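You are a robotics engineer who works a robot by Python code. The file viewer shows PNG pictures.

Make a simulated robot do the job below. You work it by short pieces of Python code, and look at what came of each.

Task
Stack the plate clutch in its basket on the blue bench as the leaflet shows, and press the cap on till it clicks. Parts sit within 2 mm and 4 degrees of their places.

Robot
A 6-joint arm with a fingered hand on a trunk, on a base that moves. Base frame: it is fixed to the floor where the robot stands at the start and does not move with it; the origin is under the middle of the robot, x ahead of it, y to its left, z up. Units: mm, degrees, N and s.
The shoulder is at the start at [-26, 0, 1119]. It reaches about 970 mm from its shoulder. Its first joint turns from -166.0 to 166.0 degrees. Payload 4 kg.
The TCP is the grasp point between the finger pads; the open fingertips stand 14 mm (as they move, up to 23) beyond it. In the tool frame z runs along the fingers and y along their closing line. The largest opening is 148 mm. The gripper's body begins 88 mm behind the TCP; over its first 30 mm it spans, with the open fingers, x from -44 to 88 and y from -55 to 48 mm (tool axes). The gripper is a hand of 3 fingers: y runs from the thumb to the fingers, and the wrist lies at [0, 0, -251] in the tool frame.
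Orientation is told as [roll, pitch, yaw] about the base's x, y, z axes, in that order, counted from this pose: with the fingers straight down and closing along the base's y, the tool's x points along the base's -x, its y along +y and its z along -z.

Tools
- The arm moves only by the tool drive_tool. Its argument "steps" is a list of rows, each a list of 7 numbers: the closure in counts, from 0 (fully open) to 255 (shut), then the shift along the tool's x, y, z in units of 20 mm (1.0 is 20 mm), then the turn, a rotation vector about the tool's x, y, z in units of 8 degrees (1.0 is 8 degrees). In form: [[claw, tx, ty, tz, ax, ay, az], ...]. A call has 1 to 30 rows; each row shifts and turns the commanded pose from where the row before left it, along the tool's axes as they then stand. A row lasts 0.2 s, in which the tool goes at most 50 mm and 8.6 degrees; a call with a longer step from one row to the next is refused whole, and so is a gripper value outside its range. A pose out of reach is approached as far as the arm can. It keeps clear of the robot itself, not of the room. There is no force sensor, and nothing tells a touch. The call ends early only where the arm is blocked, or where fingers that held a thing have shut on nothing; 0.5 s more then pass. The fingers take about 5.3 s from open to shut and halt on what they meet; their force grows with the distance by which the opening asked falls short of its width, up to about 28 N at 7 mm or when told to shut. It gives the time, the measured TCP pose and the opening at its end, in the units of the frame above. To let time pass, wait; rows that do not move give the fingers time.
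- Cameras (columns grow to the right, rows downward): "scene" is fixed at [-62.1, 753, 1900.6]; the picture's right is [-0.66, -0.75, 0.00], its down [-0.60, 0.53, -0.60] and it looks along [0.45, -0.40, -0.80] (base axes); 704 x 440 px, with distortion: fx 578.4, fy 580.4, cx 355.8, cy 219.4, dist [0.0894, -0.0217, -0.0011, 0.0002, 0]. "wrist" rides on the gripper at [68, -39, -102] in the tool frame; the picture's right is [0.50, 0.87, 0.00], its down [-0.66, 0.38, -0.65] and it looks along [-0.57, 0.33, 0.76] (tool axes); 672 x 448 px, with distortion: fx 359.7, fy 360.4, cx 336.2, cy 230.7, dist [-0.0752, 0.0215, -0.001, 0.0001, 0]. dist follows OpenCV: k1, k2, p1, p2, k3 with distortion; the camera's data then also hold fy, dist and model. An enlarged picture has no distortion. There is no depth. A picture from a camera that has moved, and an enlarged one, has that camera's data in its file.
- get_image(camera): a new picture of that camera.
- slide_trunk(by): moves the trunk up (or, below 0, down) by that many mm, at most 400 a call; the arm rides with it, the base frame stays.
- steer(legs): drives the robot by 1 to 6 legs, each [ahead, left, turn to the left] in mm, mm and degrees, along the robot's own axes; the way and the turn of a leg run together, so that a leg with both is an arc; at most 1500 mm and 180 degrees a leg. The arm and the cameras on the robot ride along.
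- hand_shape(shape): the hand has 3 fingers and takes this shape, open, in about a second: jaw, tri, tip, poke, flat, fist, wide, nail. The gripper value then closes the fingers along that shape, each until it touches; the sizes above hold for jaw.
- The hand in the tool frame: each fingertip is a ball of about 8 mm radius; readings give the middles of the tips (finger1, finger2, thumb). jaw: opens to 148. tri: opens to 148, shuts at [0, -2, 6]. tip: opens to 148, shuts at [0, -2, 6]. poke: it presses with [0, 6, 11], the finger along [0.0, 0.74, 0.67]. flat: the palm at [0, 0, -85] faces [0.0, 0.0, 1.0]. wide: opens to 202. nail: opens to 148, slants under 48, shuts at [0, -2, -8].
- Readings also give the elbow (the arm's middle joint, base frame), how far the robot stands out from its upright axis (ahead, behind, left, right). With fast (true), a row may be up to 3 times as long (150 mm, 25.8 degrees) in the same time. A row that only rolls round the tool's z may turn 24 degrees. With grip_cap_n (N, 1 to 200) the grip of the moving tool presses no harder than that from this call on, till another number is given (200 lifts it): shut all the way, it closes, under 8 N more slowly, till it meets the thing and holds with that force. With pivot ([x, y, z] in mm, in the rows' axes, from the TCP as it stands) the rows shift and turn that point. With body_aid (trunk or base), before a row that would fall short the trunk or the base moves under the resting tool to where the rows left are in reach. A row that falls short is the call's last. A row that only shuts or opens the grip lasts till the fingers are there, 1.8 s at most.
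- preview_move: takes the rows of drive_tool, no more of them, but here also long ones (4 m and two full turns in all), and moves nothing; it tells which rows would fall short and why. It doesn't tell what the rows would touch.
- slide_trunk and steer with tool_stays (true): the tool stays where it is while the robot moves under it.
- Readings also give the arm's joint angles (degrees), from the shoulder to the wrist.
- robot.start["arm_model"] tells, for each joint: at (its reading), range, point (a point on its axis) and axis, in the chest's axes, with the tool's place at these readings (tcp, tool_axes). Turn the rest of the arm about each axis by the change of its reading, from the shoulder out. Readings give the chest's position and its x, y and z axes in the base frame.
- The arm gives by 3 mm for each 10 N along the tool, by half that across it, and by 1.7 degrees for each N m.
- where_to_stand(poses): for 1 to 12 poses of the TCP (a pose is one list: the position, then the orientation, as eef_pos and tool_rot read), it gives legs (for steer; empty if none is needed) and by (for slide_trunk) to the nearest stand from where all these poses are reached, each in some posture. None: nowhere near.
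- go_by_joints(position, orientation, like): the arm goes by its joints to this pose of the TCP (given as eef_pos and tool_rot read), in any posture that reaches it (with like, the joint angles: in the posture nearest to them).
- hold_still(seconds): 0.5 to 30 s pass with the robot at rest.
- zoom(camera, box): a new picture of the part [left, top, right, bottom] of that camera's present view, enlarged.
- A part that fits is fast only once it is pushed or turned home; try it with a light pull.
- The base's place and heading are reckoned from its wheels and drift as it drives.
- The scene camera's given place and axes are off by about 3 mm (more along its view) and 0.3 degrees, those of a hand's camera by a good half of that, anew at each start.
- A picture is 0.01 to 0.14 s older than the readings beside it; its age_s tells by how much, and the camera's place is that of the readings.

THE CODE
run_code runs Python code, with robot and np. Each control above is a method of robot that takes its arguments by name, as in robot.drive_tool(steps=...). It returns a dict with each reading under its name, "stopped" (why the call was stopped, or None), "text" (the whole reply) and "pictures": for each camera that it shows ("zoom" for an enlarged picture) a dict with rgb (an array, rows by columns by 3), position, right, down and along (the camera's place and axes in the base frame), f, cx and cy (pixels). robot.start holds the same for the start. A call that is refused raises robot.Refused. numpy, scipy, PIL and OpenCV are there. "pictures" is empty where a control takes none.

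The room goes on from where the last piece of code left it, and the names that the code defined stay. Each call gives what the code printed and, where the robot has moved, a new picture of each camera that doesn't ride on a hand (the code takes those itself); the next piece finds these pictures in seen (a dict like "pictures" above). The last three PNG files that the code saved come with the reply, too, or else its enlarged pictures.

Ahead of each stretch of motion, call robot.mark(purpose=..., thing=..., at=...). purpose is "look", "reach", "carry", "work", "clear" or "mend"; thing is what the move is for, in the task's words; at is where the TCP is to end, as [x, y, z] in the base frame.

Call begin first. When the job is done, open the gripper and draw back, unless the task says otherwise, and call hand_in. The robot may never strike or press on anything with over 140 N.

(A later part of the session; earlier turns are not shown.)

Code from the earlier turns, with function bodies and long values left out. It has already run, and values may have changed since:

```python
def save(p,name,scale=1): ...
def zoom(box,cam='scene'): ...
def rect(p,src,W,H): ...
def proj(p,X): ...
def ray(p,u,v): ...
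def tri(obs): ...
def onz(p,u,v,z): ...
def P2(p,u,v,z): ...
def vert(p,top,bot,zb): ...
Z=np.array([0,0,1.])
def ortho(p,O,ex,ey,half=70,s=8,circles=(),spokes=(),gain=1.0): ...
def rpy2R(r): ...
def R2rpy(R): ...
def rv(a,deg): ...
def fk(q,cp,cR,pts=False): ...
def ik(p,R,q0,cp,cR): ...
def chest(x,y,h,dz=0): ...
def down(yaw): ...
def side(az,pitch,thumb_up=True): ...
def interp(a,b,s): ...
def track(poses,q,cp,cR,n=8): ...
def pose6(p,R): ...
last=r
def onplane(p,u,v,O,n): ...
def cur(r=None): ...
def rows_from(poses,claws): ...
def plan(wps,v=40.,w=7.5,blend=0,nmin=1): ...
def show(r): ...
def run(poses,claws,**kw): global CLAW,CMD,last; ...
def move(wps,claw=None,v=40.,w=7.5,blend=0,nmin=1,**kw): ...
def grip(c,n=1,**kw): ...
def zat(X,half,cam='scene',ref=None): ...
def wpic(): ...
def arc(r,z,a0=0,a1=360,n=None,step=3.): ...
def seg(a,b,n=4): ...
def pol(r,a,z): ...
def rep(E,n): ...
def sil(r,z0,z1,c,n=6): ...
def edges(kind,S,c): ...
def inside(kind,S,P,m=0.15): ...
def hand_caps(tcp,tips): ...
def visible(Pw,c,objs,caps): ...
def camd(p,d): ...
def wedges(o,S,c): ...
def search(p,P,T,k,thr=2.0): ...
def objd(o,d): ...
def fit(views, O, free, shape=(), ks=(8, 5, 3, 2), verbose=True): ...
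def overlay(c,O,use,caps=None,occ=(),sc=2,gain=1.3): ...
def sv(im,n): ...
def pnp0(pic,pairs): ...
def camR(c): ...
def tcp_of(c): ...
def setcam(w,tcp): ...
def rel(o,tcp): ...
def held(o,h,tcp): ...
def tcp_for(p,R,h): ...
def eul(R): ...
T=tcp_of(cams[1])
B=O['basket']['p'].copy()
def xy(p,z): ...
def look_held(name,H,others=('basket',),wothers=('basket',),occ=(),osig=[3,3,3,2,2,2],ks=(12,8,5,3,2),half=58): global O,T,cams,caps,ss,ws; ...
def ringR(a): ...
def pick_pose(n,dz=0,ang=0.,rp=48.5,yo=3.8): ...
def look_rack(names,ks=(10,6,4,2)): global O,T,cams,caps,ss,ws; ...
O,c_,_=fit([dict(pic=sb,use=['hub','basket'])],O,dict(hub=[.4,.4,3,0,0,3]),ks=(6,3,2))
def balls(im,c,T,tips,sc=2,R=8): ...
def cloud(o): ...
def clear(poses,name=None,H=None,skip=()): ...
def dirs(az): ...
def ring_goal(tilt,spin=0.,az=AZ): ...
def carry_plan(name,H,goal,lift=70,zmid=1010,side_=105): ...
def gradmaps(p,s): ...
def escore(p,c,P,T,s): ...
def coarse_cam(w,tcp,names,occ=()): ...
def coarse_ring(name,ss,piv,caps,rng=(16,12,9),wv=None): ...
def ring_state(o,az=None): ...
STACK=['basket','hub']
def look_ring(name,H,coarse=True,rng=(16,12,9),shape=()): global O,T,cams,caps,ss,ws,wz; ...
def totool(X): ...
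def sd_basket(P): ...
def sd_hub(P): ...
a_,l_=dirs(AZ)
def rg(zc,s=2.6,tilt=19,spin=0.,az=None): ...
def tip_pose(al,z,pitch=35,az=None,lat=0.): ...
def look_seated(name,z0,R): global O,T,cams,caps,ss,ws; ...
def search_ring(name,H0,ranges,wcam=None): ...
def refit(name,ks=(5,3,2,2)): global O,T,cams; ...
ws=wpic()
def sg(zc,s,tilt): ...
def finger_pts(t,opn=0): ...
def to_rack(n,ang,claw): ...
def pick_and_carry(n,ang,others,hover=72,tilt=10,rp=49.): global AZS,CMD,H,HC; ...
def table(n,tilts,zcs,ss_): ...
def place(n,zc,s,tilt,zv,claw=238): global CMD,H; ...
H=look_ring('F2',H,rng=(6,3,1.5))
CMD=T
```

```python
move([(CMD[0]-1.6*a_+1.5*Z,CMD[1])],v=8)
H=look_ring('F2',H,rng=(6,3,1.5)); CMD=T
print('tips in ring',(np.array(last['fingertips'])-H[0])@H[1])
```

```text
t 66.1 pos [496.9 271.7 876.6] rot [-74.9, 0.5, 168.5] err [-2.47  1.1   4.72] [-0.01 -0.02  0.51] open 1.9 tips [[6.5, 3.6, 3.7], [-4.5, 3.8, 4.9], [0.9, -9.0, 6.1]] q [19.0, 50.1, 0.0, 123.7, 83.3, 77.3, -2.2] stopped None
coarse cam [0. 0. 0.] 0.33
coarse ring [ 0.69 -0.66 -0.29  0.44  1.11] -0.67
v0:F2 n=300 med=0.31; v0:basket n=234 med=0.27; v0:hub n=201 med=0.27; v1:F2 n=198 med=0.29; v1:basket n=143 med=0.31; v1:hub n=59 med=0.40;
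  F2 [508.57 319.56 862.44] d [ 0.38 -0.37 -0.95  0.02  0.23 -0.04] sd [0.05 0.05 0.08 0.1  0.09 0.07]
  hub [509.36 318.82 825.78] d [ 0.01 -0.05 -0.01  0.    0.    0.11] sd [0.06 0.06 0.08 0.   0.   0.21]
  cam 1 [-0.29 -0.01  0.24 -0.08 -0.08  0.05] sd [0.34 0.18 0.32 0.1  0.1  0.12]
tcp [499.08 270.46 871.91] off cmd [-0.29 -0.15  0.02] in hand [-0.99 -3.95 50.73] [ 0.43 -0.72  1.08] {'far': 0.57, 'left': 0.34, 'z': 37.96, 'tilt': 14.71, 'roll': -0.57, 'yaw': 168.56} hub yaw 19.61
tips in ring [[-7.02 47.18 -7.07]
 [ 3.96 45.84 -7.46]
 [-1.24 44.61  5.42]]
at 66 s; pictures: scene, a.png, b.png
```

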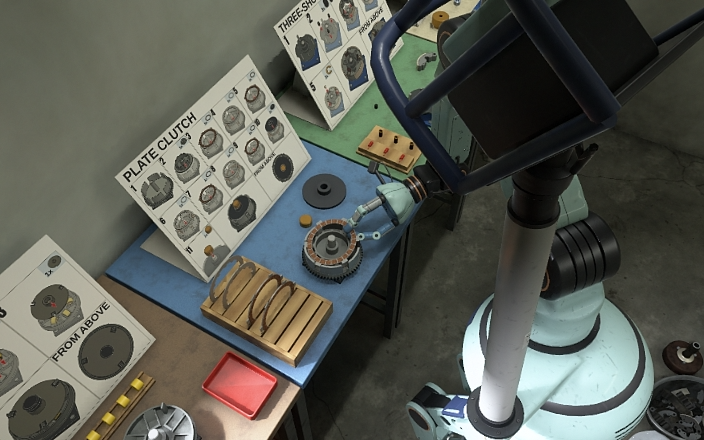

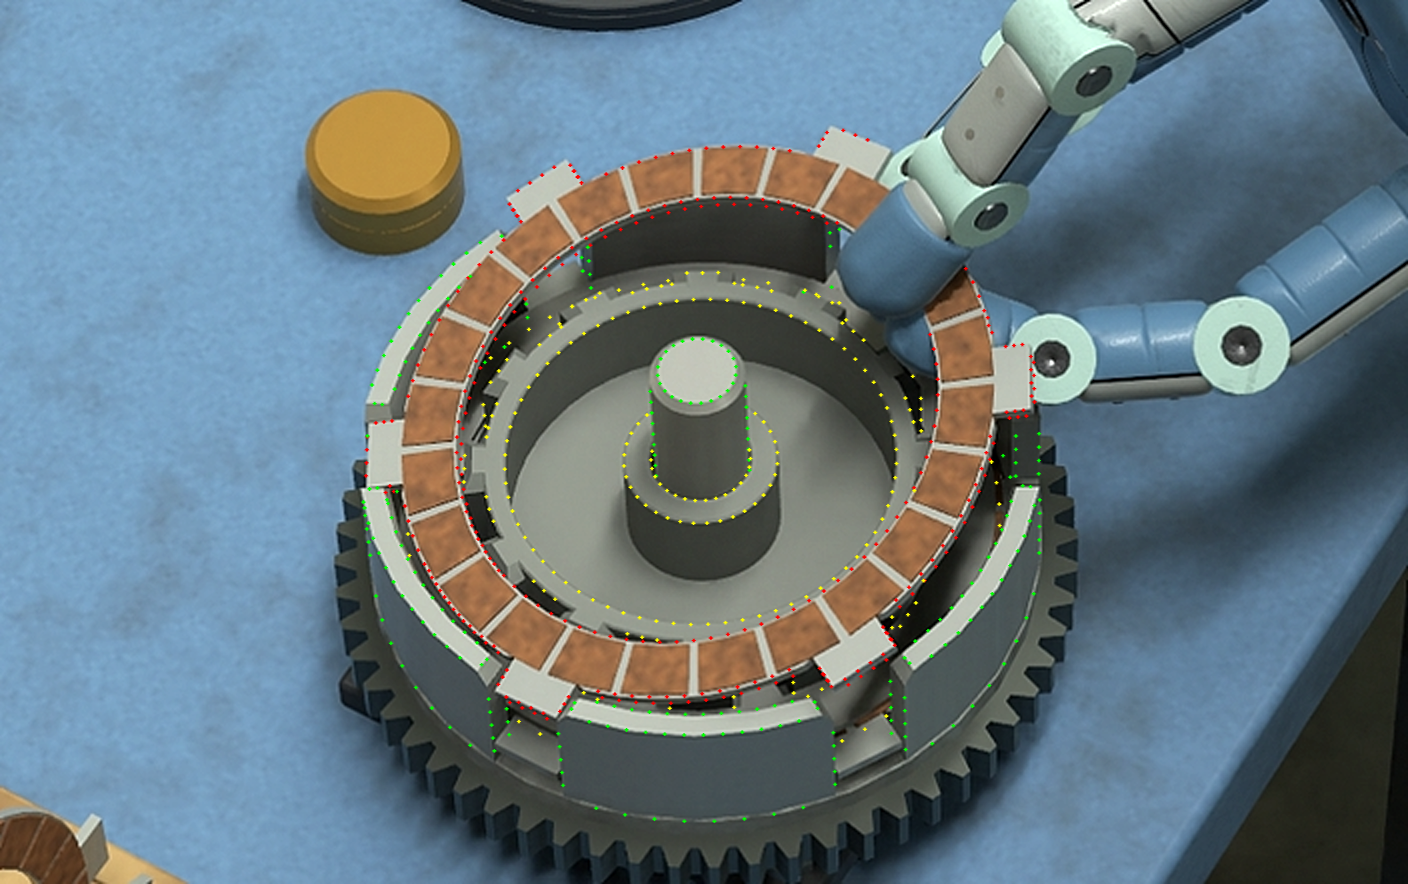

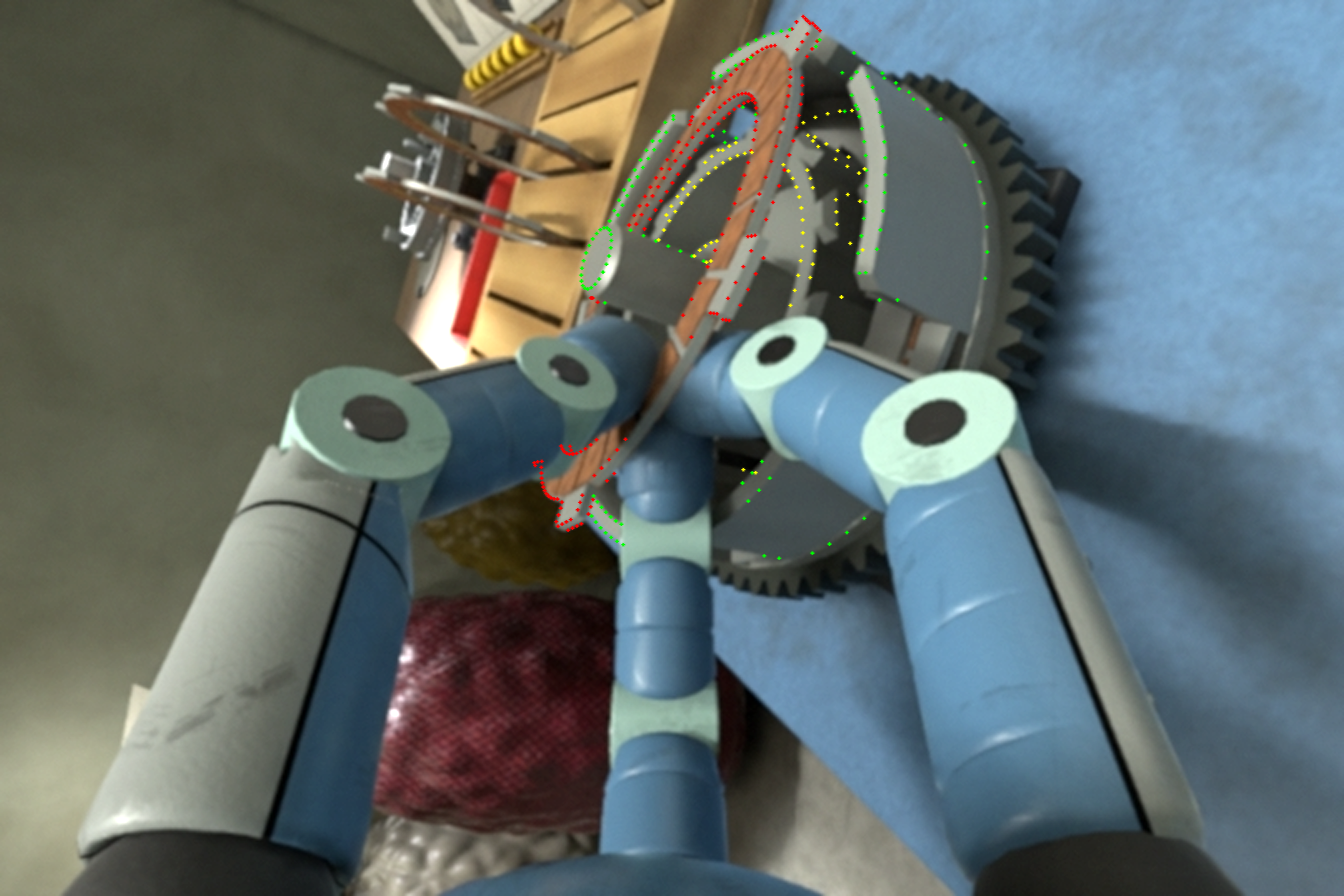

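```python
move([(CMD[0]+2.8*a_+.5*Z,CMD[1])],claw=238,v=1.2)
s_=zat(B+20*Z,58); save(s_,'a.png',2)
robot.mark(purpose='clear',thing='friction plate',at=[float(x) for x in (CMD[0]-30*a_).round()])
H2=look_ring('F2',(H[0]+np.array([0,2.5,2]),H[1]),rng=(12,3,1.5)); st=ring_state(O['F2']); CMD=T
if st['z']<35:
    move([(CMD[0]-30*a_+1*Z,CMD[1])],v=7)
    s_=zat(B+20*Z,58); save(s_,'b.png',2); w_=wpic(); save(w_,'c.png',2)
```

```text
t 68.2 pos [498.1 275.3 878.4] rot [-74.9, 0.5, 168.5] err [-1.53  2.1   5.99] [0.07 0.06 0.46] open 7.3 tips [[7.2, 4.9, 5.4], [-10.5, 5.9, 5.3], [0.2, -12.7, 7.2]] q [18.6, 49.8, 0.0, 124.0, 83.8, 77.3, -2.1] stopped None
coarse cam [-0.45  0.33  0.83] 0.39
coarse ring [ 8.28  2.66  0.2  -1.27 -1.98] -0.59
v0:F2 n=250 med=0.37; v0:basket n=236 med=0.28; v0:hub n=199 med=0.21; v1:F2 n=103 med=0.56; v1:basket n=151 med=0.28; v1:hub n=74 med=0.32;
  F2 [510.68 321.12 855.09] d [ 0.17 -0.21 -0.49  0.11  0.41 -0.07] sd [0.08 0.07 0.13 0.15 0.1  0.08]
  hub [509.46 318.73 825.8 ] d [ 0.1  -0.09  0.03  0.    0.   -0.22] sd [0.06 0.05 0.07 0.   0.   0.23]
  cam 1 [ 0.47 -0.07  0.04  0.06  0.04  0.05] sd [0.45 0.19 0.36 0.11 0.12 0.15]
tcp [499.51 273.49 873.4 ] off cmd [-0.12  0.28  1.  ] in hand [ 0.93  4.94 52.  ] [-7.83 -1.05 -1.16] {'far': 2.51, 'left': -1.43, 'z': 30.61, 'tilt': 22.95, 'roll': 1.66, 'yaw': 169.16} hub yaw 19.39
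t 69.9 pos [492.1 245.3 878. ] rot [-75.0, 0.5, 168.5] err [-1.58  1.24  3.6 ] [0.11 0.   0.41] open 10.3 tips [[12.1, 5.6, 4.5], [-10.5, 5.4, 5.7], [-0.4, -13.0, 5.4]] q [23.0, 50.0, 0.0, 123.0, 79.2, 78.0, -1.4] stopped None
at 70 s; pictures: scene, a.png, b.png, c.png
```

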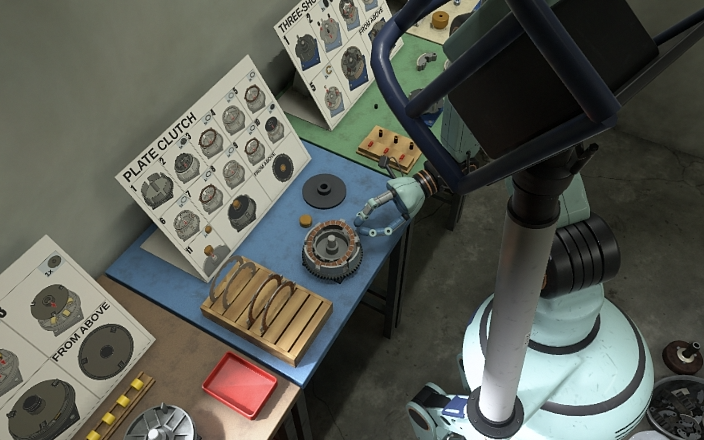

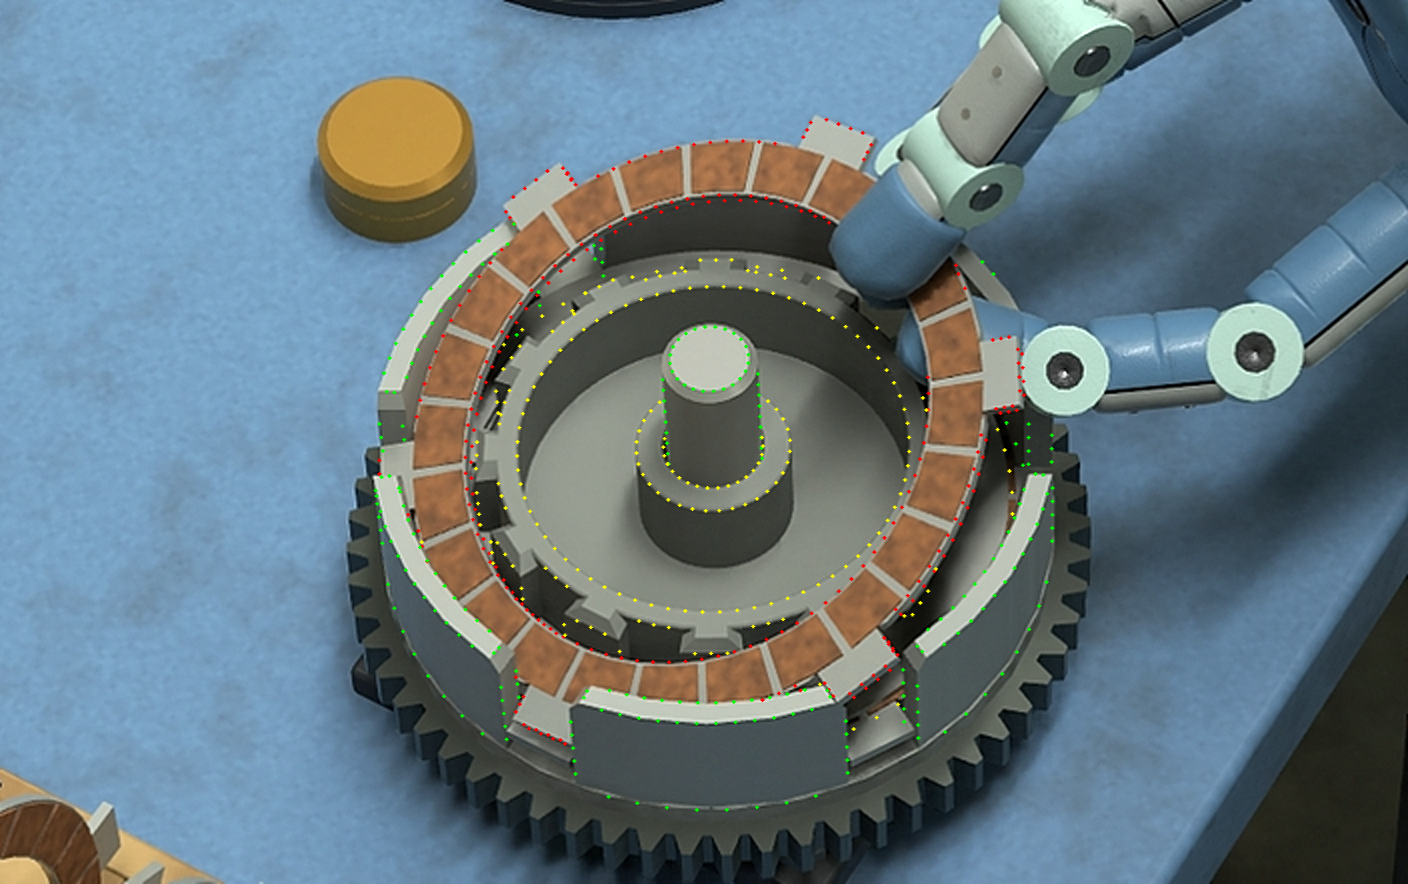

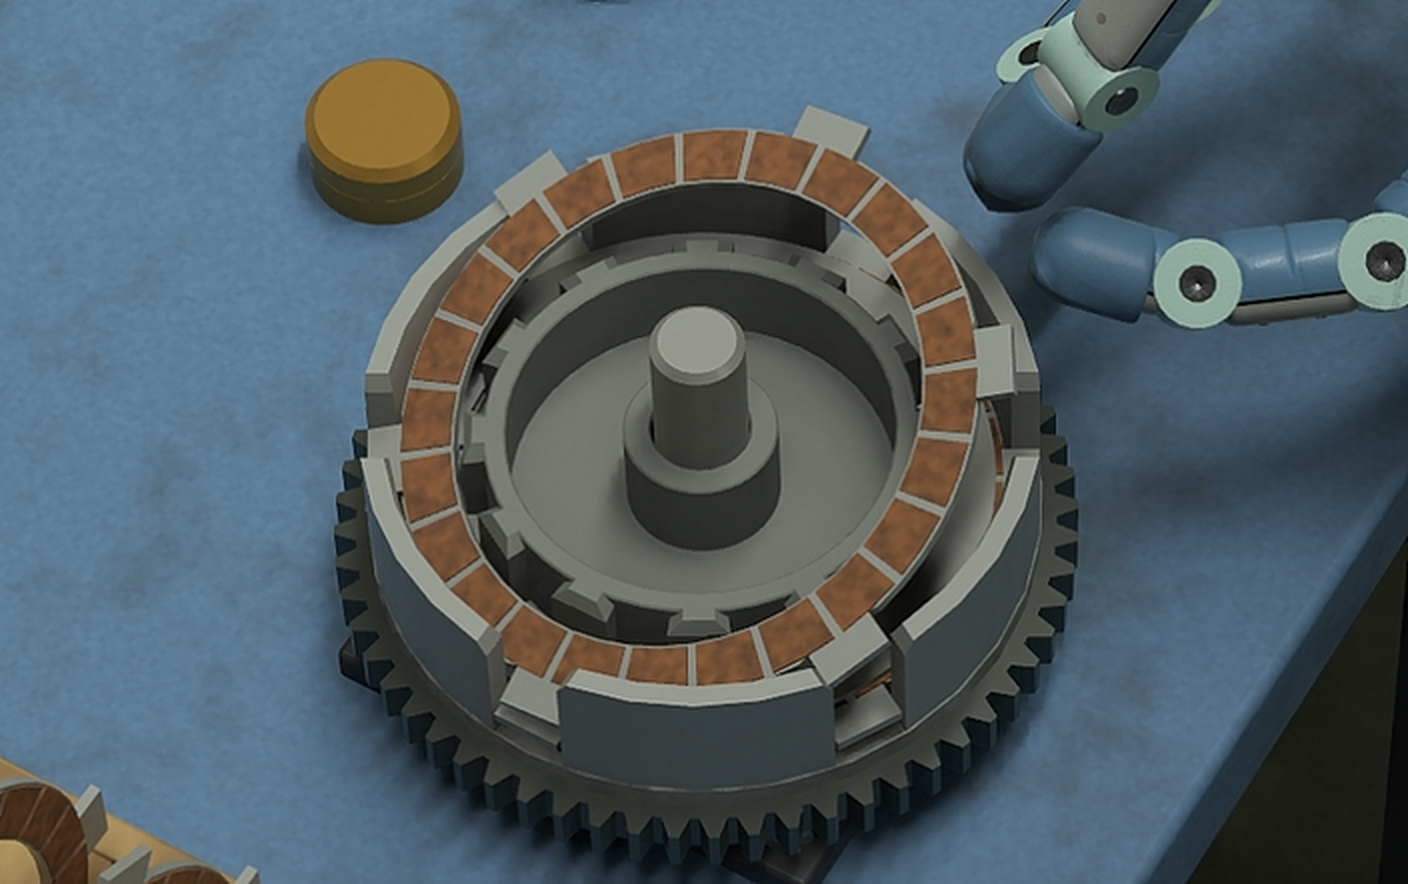

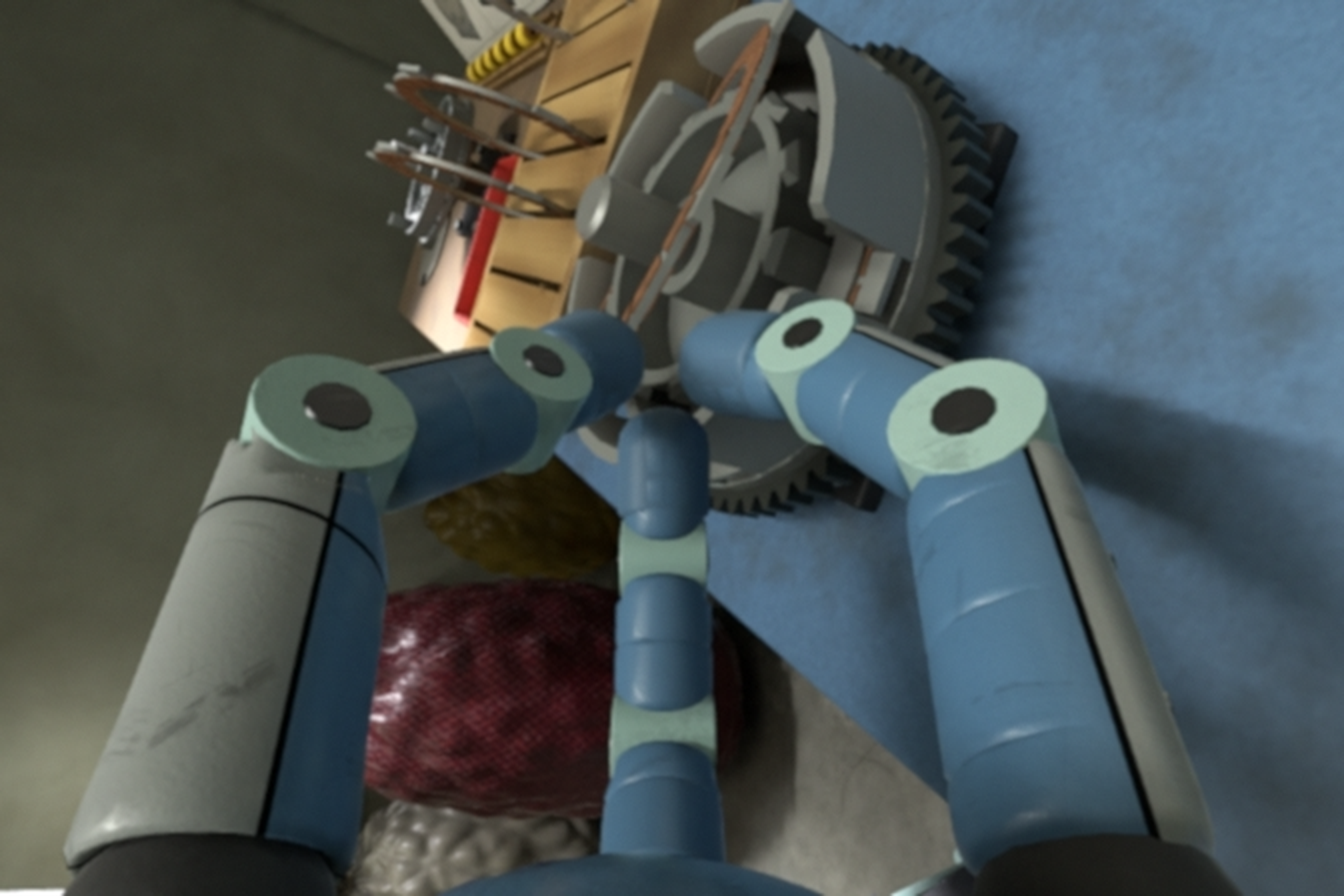

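```python
def tamp(ztop=66):
    t=tip_pose(-47,38)
    robot.mark(purpose='work',thing='friction plate',at=[float(x) for x in t[0].round()])
    p1=plan([tip_pose(-68,ztop-2,28),tip_pose(-43,ztop+1),tip_pose(-44,ztop-12),t],v=11,w=7,blend=.6)
    run(p1,[232]*(len(p1)-1))
tamp()
look_seated('F2',11,ring_goal(0)); save(ws,'b.png',2)
```

```text
t 72.2 pos [499.5 273.2 875.7] rot [-55.3, -0.1, 169.6] err [-0.03  1.03  3.71] [0.31 0.04 0.81] open 14.3 tips [[12.8, 7.4, 4.7], [-11.6, 6.9, 5.9], [0.5, -14.8, 5.5]] q [13.8, 37.2, 0.0, 128.5, 82.8, 57.8, 7.7] stopped None
coarse cam [ 1.18  0.03 -0.78] 0.42
v0:F2 n=148 med=0.32; v0:basket n=265 med=0.29; v0:hub n=239 med=0.21; v1:F2 n=83 med=0.35; v1:basket n=159 med=0.26; v1:hub n=126 med=0.36;
  F2 [508.95 319.07 835.49] d [ 0.16  0.14  0.01 -0.08 -0.18 -0.3 ] sd [0.07 0.07 0.13 0.17 0.14 0.1 ]
  hub [509.4  318.8  825.74] d [-0.05  0.07 -0.06  0.    0.    0.04] sd [0.05 0.05 0.08 0.   0.   0.15]
  cam 1 [ 0.36 -0.88  0.1   0.24 -0.15  0.38] sd [0.36 0.21 0.36 0.12 0.13 0.1 ]
off cmd [ 1.29 -0.85 -0.51] {'far': 0.16, 'left': -0.13, 'z': 11.01, 'tilt': 0.04, 'roll': 0.19, 'yaw': 168.49} hub yaw 19.43
at 72 s; pictures: scene, c.png, b.png
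```

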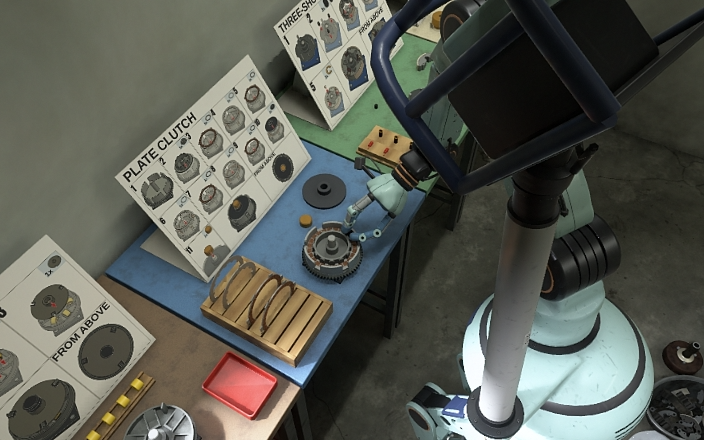

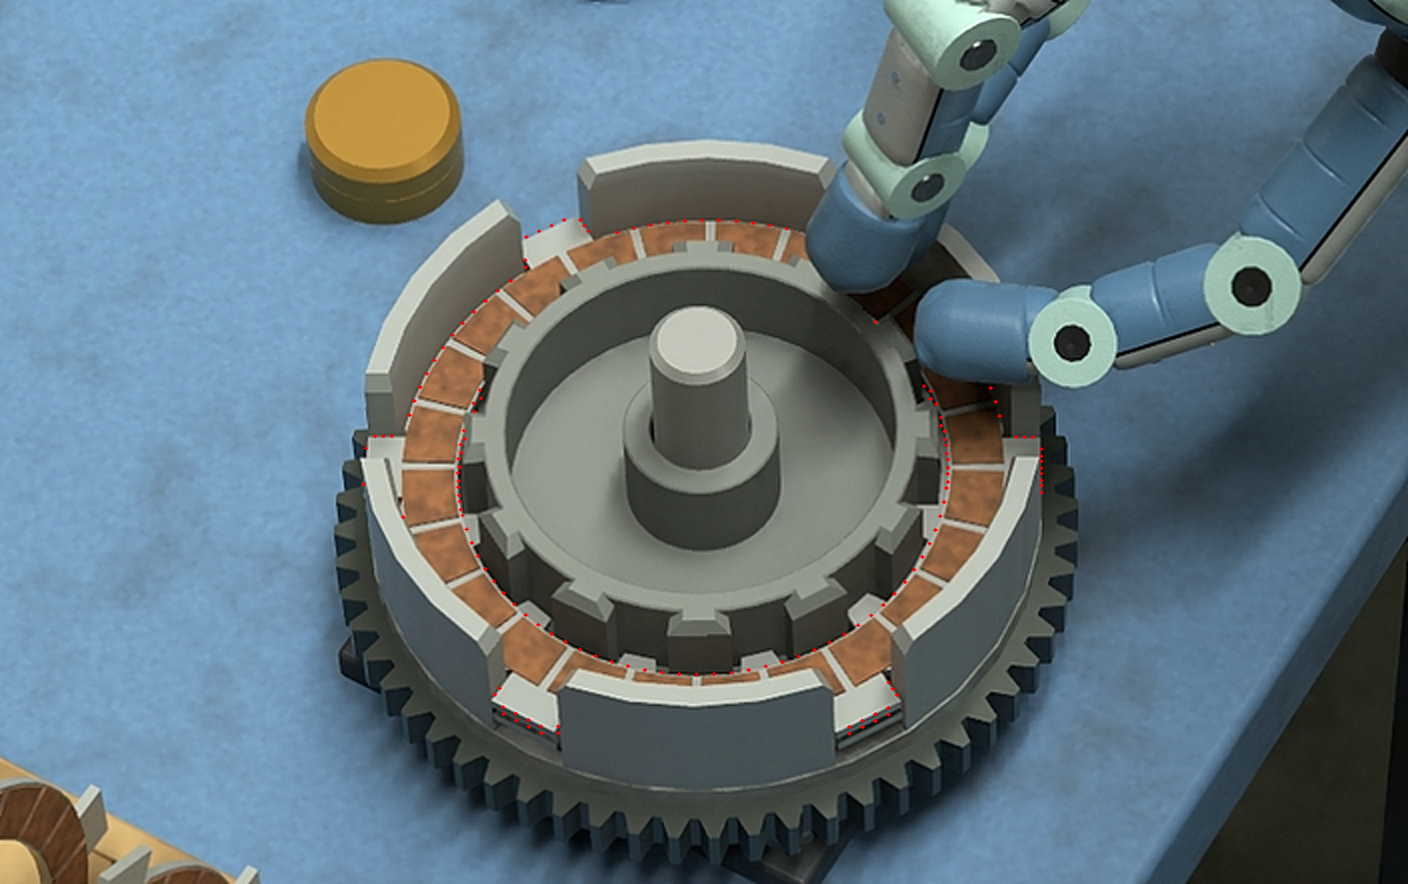

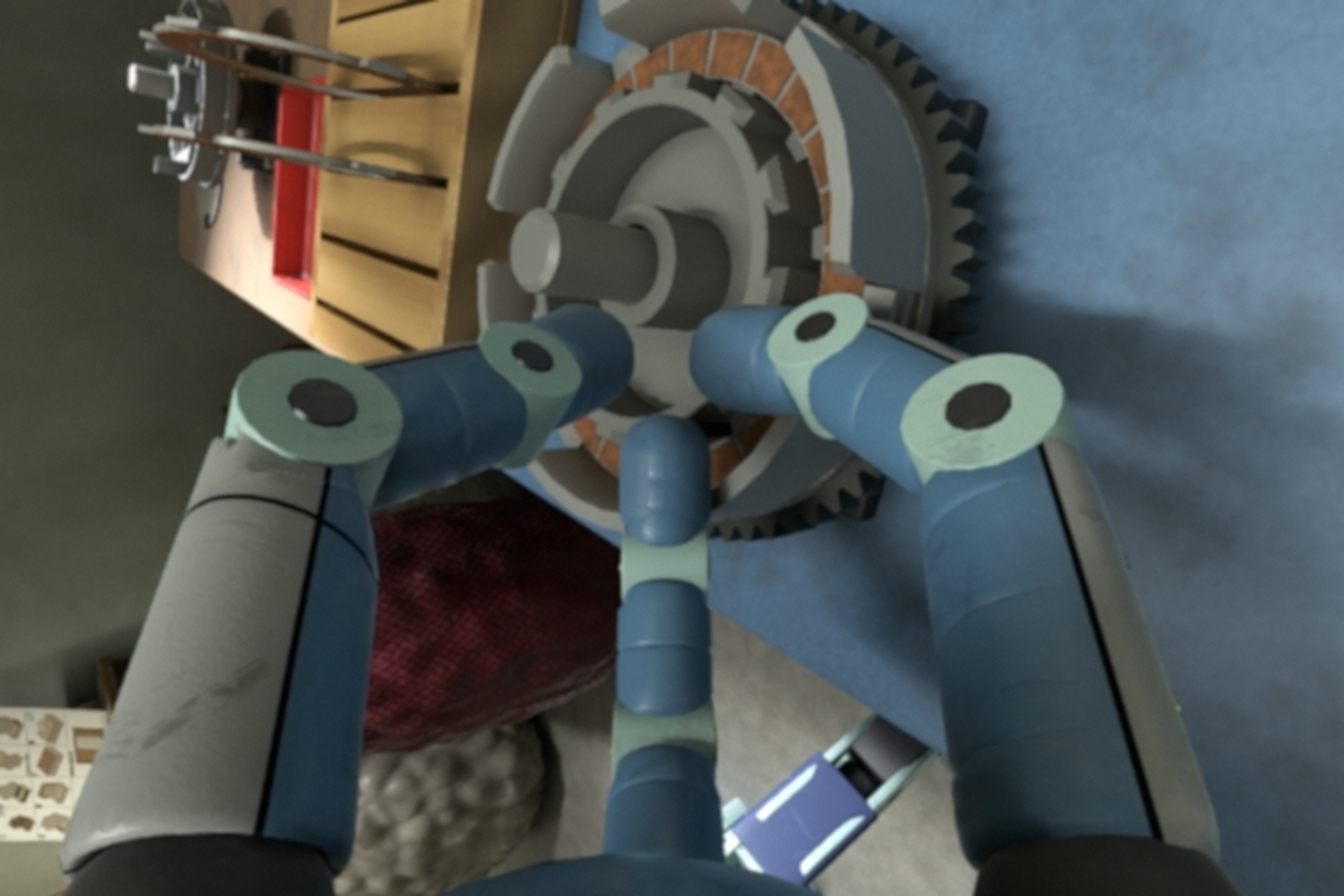

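```python
STACK.append('F2'); CMD=T
to_rack('S2',-7.4,220)
look_rack(['S2','S3','F4','F3'])
assert np.linalg.norm(T[0]-CMD[0])<6
pick_and_carry('S2',-7.4,['S3','F4','F3'],hover=76,tilt=11,rp=50.)
table('S2',(18,20,22),(34,36,38),(2,3,4))
```

```text
18 999/1basket 999/12basket 999/30basket 999/38basket 999/38basket 999/41basket 999/49basket 999/61basket 999/74basket 999/63F4 999/53F4 999/45F4 999/43F4 999/38S2 999/35S2 999/28S2 999/21S2 999/16S2
t 76.2 pos [548.1 545.5 944.9] rot [-0.3, -7.5, -71.1] err [-4.09  3.26  3.45] [-0.2   0.27  0.11] open 20.7 tips [[14.9, 8.9, 6.6], [-15.8, 9.0, 5.6], [-0.1, -17.4, 6.0]] q [-44.4, 40.0, 0.0, 78.1, -13.9, 60.5, 33.0] stopped None
v0:S2 n=124 med=0.13; v0:S3 n=45 med=0.06; v0:F4 n=179 med=0.42; v0:F3 n=159 med=0.39; v0:rack n=49 med=0.11; v1:S2 n=89 med=0.24; v1:S3 n=121 med=0.31; v1:F4 n=119 med=0.36; v1:F3 n=127 med=0.50; v1:rack n=52 med=0.28;
  S2 [551.62 530.83 859.08] d [-0.5   0.11  1.42 -0.15 -0.54 -0.12] sd [0.37 0.15 0.66 0.24 0.17 0.1 ]
  S3 [582.25 541.27 858.97] d [-0.6   0.18  0.84  0.06 -0.01  0.07] sd [0.37 0.15 0.66 0.3  0.26 0.16]
  F4 [491.1  509.97 861.19] d [-0.47 -0.14  0.86 -0.25 -0.12 -0.34] sd [0.33 0.17 0.57 0.12 0.13 0.08]
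  F3 [460.91 499.36 860.72] d [-0.37 -0.39  0.81 -0.44 -0.57 -0.56] sd [0.32 0.18 0.56 0.12 0.13 0.1 ]
  rack [491.18 510.28 837.21] d [0.65 0.4  0.56 0.   0.   0.  ] sd [0.3  0.13 0.47 0.   0.   0.  ]
  cam 1 [-0.87  3.48  1.13 -0.01 -0.03 -0.03] sd [0.45 0.35 0.59 0.12 0.09 0.07]
tcp [551.34 545.67 942.63] [  0.05  -7.42 -71.29] ring in tool [-3.23 -4.57 84.68]
t 77.5 pos [549.4 537.8 917.1] rot [-0.3, -7.3, -71.1] err [-2.91 -0.89  2.49] [-0.01  0.33  0.11] open 20.7 tips [[14.9, 8.9, 6.6], [-15.8, 9.0, 5.6], [-0.1, -17.4, 6.0]] q [-43.6, 41.5, 0.0, 80.2, -14.4, 56.9, 33.3] stopped None
t 79.2 pos [549.3 537.7 916.7] rot [-0.3, -7.3, -71.1] err [-3.01 -0.99  2.09] [-0.01  0.33  0.11] open 0.1 tips [[5.8, 5.7, 6.2], [-4.2, 5.0, 6.0], [0.1, -7.9, 6.9]] q [-43.6, 41.5, 0.0, 80.2, -14.4, 56.8, 33.3] stopped None
v0:S2 n=116 med=0.13; v0:F4 n=179 med=0.38; v0:F3 n=161 med=0.37; v0:rack n=35 med=0.15; v1:S2 n=85 med=0.26; v1:S3 n=70 med=0.24; v1:F4 n=85 med=0.37; v1:F3 n=129 med=0.38; v1:rack n=38 med=0.24;
  S2 [551.53 531.93 859.69] d [-0.09  1.1   0.61  0.43  0.27  0.08] sd [0.36 0.15 0.61 0.33 0.22 0.09]
  S3 [582.52 541.09 858.69] d [ 0.27 -0.17 -0.28  0.2   0.07 -0.08] sd [0.67 0.25 1.19 0.4  0.47 0.36]
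  F4 [490.66 510.15 862.  ] d [-0.44  0.19  0.81 -0.06 -0.02 -0.03] sd [0.33 0.17 0.58 0.13 0.13 0.08]
  F3 [460.32 499.68 861.98] d [-0.59  0.32  1.26  0.06 -0.12 -0.  ] sd [0.32 0.18 0.57 0.12 0.13 0.09]
  rack [491.34 510.34 837.24] d [0.16 0.06 0.03 0.   0.   0.  ] sd [0.34 0.16 0.48 0.   0.   0.  ]
  cam 1 [-0.2  -0.54  0.88  0.16  0.06 -0.26] sd [0.43 0.31 0.62 0.12 0.1  0.07]
tcp [551.73 538.12 915.26] [  0.02  -7.23 -71.51] ring in tool [ 1.23 -2.17 55.86]
21 0rack/9S3 0rack/19S3 18rack/40S3 30S3/62S3 30S3/78S3 33S3/96S3 44S3/116S3 55F4/126F4 49F4/126F4 46F4/126basket 45F4/110basket 46F4/96basket 50F4/84basket 55F4/76basket 57basket/70basket 58basket/69basket 60basket/67basket 55basket/57basket 47basket/40basket 40basket/28basket 36basket/23basket
t 83.8 pos [498.1 270.8 911.7] rot [-78.5, -0.4, 170.0] err [-0.93 -0.87  2.66] [-0.45  0.16  0.38] open 0.1 tips [[5.6, 4.1, 5.9], [-4.2, 5.0, 6.0], [0.1, -7.9, 6.9]] q [19.7, 47.1, 0.0, 123.5, 80.3, 81.4, 1.9] stopped None
coarse cam [ 1.93 -3.14 -2.73] 0.38
coarse ring [ 6.1   3.39 -0.72  0.11 -0.05] -0.75
v0:S2 n=320 med=0.26; v0:basket n=290 med=0.32; v0:hub n=242 med=0.28; v1:S2 n=197 med=0.39; v1:basket n=118 med=0.25; v1:hub n=92 med=0.35; v1:cap n=23 med=0.16;
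  S2 [512.04 321.11 892.68] d [-0.45  0.27  0.64 -0.13  0.14 -0.12] sd [0.07 0.06 0.1  0.12 0.08 0.08]
  hub [509.39 318.79 825.74] d [-0.02 -0.    0.    0.    0.    0.07] sd [0.06 0.06 0.08 0.   0.   0.15]
  cam 1 [-0.52  0.55  2.15 -0.6  -0.06 -0.  ] sd [0.47 0.28 0.34 0.11 0.08 0.15]
tcp [500.52 268.5  907.32] off cmd [ 1.48 -3.17 -1.72] in hand [ 1.89  3.51 55.67] [-6.55 15.86 -3.25] {'far': 2.77, 'left': -2.76, 'z': 68.19, 'tilt': 17.91, 'roll': 1.7, 'yaw': 153.77} hub yaw 19.5
tips in ring [[-17.12  46.48  -6.19]
 [ -7.63  49.01  -6.8 ]
 [-12.26  48.23   6.  ]]
18 34 ['s2: 2.0/0.7', 's3: 1.5/1.7', 's4: 0.9/1.8'] low 16.5 tcp z 48.7 fing 0.8 -0.3
18 36 ['s2: 2.0/0.7', 's3: 1.5/1.7', 's4: 0.9/1.9'] low 18.5 tcp z 50.7 fing 2.7 1.7
18 38 ['s2: 2.1/1.3', 's3: 1.6/1.8', 's4: 0.9/2.8'] low 20.5 tcp z 52.7 fing 4.7 3.7
20 34 ['s2: 2.1/0.2', 's3: 1.7/1.2', 's4: 1.2/1.1'] low 14.7 tcp z 50.6 fing 2.9 1.9
20 36 ['s2: 2.1/0.2', 's3: 1.7/1.2', 's4: 1.2/1.9'] low 16.7 tcp z 52.6 fing 4.9 3.9
20 38 ['s2: 2.2/0.4', 's3: 1.7/1.2', 's4: 1.2/2.0'] low 18.7 tcp z 54.6 fing 6.8 5.8
22 34 ['s2: 2.1/-0.4', 's3: 1.8/0.6', 's4: 1.3/1.2'] low 13.0 tcp z 52.5 fing 5.1 4.1
22 36 ['s2: 2.2/-0.4', 's3: 1.8/0.6', 's4: 1.3/1.6'] low 15.0 tcp z 54.5 fing 7.0 6.0
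22 38 ['s2: 2.3/-0.4', 's3: 1.8/0.6', 's4: 1.3/1.6'] low 17.0 tcp z 56.5 fing 9.0 7.9
at 84 s; pictures: scene, a.png, b.png
```

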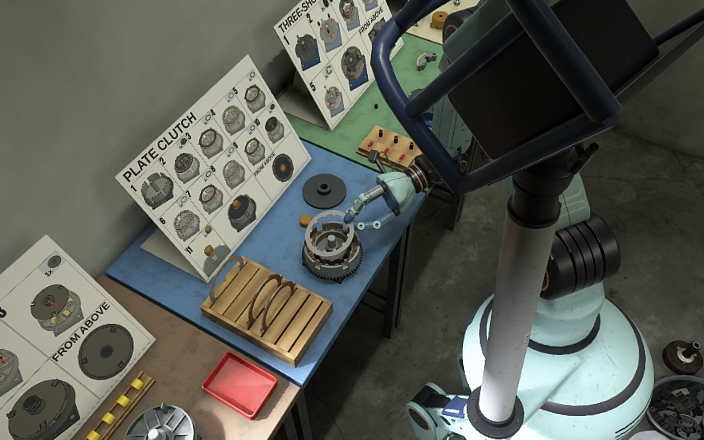

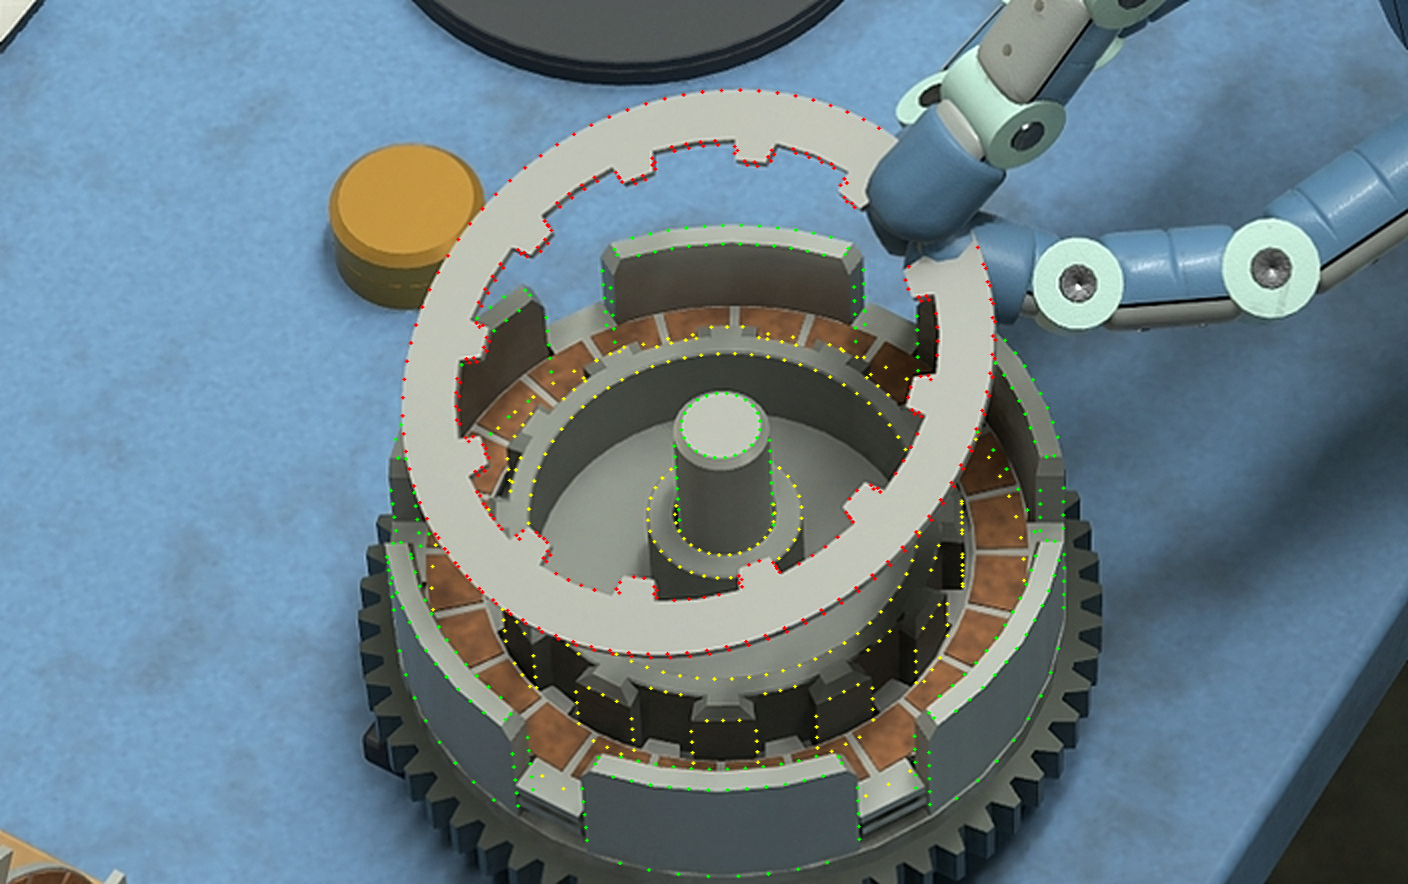

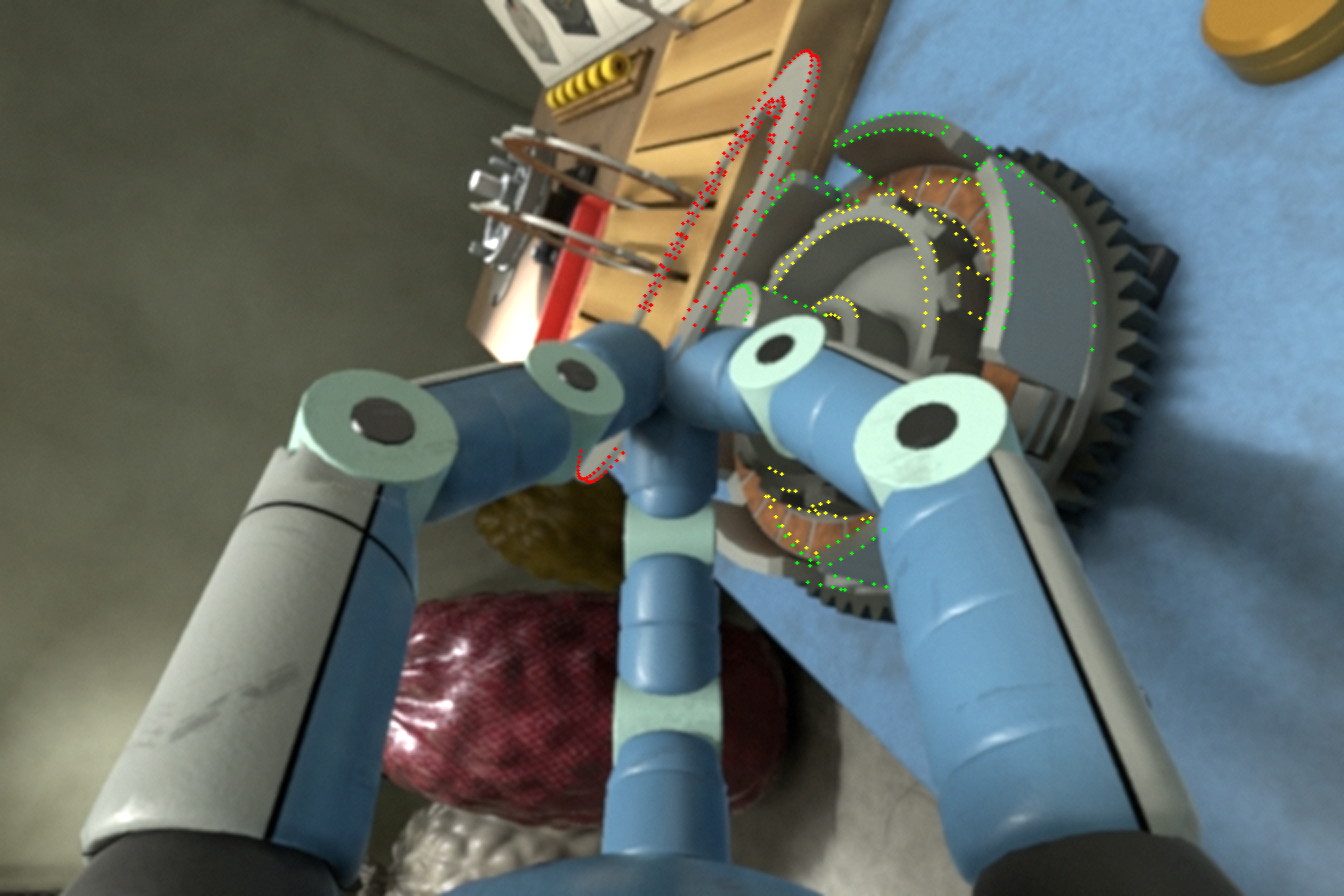

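```python
AZS=eul(O['hub']['R'])[2]+60
place('S2',34.5,3.0,19.5,48,claw=237)
```

```text
t 85.4 pos [498.6 272.4 880. ] rot [-77.0, -1.7, 170.6] err [-0.76  3.02  4.87] [ 0.13 -0.2   0.57] open 0.1 tips [[5.6, 4.1, 5.9], [-4.2, 5.0, 6.0], [0.1, -7.9, 6.9]] q [19.1, 51.2, 0.0, 121.2, 80.3, 79.6, 1.4] stopped None
coarse cam [-0.14  2.1  -0.75] 0.37
coarse ring [-0.05  0.67 -0.04  0.95 -1.47] -0.68
v0:S2 n=289 med=0.27; v0:basket n=234 med=0.31; v0:hub n=211 med=0.25; v1:S2 n=161 med=0.41; v1:basket n=156 med=0.28; v1:hub n=85 med=0.37;
  S2 [509.88 322.45 859.21] d [-0.23  0.14  0.19  0.21  0.13 -0.04] sd [0.06 0.05 0.09 0.12 0.09 0.08]
  hub [509.4  318.85 825.74] d [ 0.02  0.06 -0.    0.    0.   -0.1 ] sd [0.06 0.05 0.07 0.   0.   0.24]
  cam 1 [ 0.19 -1.04  1.01  0.09 -0.48  0.26] sd [0.46 0.22 0.34 0.1  0.11 0.16]
tcp [499.44 270.29 875.11] off cmd [ 0.08  0.91 -0.02] in hand [ 1.88  3.49 55.38] [-6.68 15.97 -3.27] {'far': 3.66, 'left': -0.39, 'z': 34.73, 'tilt': 19.44, 'roll': 0.72, 'yaw': 154.56} hub yaw 19.4
t 86.4 pos [498.5 272.4 880.2] rot [-77.1, -1.7, 170.6] err [-0.94  2.11  5.09] [0.14 0.26 0.31] open 10.2 tips [[9.7, 6.9, 4.9], [-10.6, 7.6, 5.8], [0.1, -14.0, 6.2]] q [19.1, 51.2, 0.0, 121.2, 80.3, 79.6, 1.4] stopped None
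t 87.9 pos [492.  243.7 881.2] rot [-77.1, -1.7, 170.5] err [-2.    0.88  6.09] [0.14 0.26 0.21] open 11.2 tips [[11.1, 6.7, 5.6], [-11.2, 6.9, 6.3], [0.1, -14.0, 6.2]] q [23.2, 51.5, 0.0, 120.2, 76.2, 80.3, 2.0] stopped None
at 88 s; pictures: scene, a.png, b.png, c.png
```

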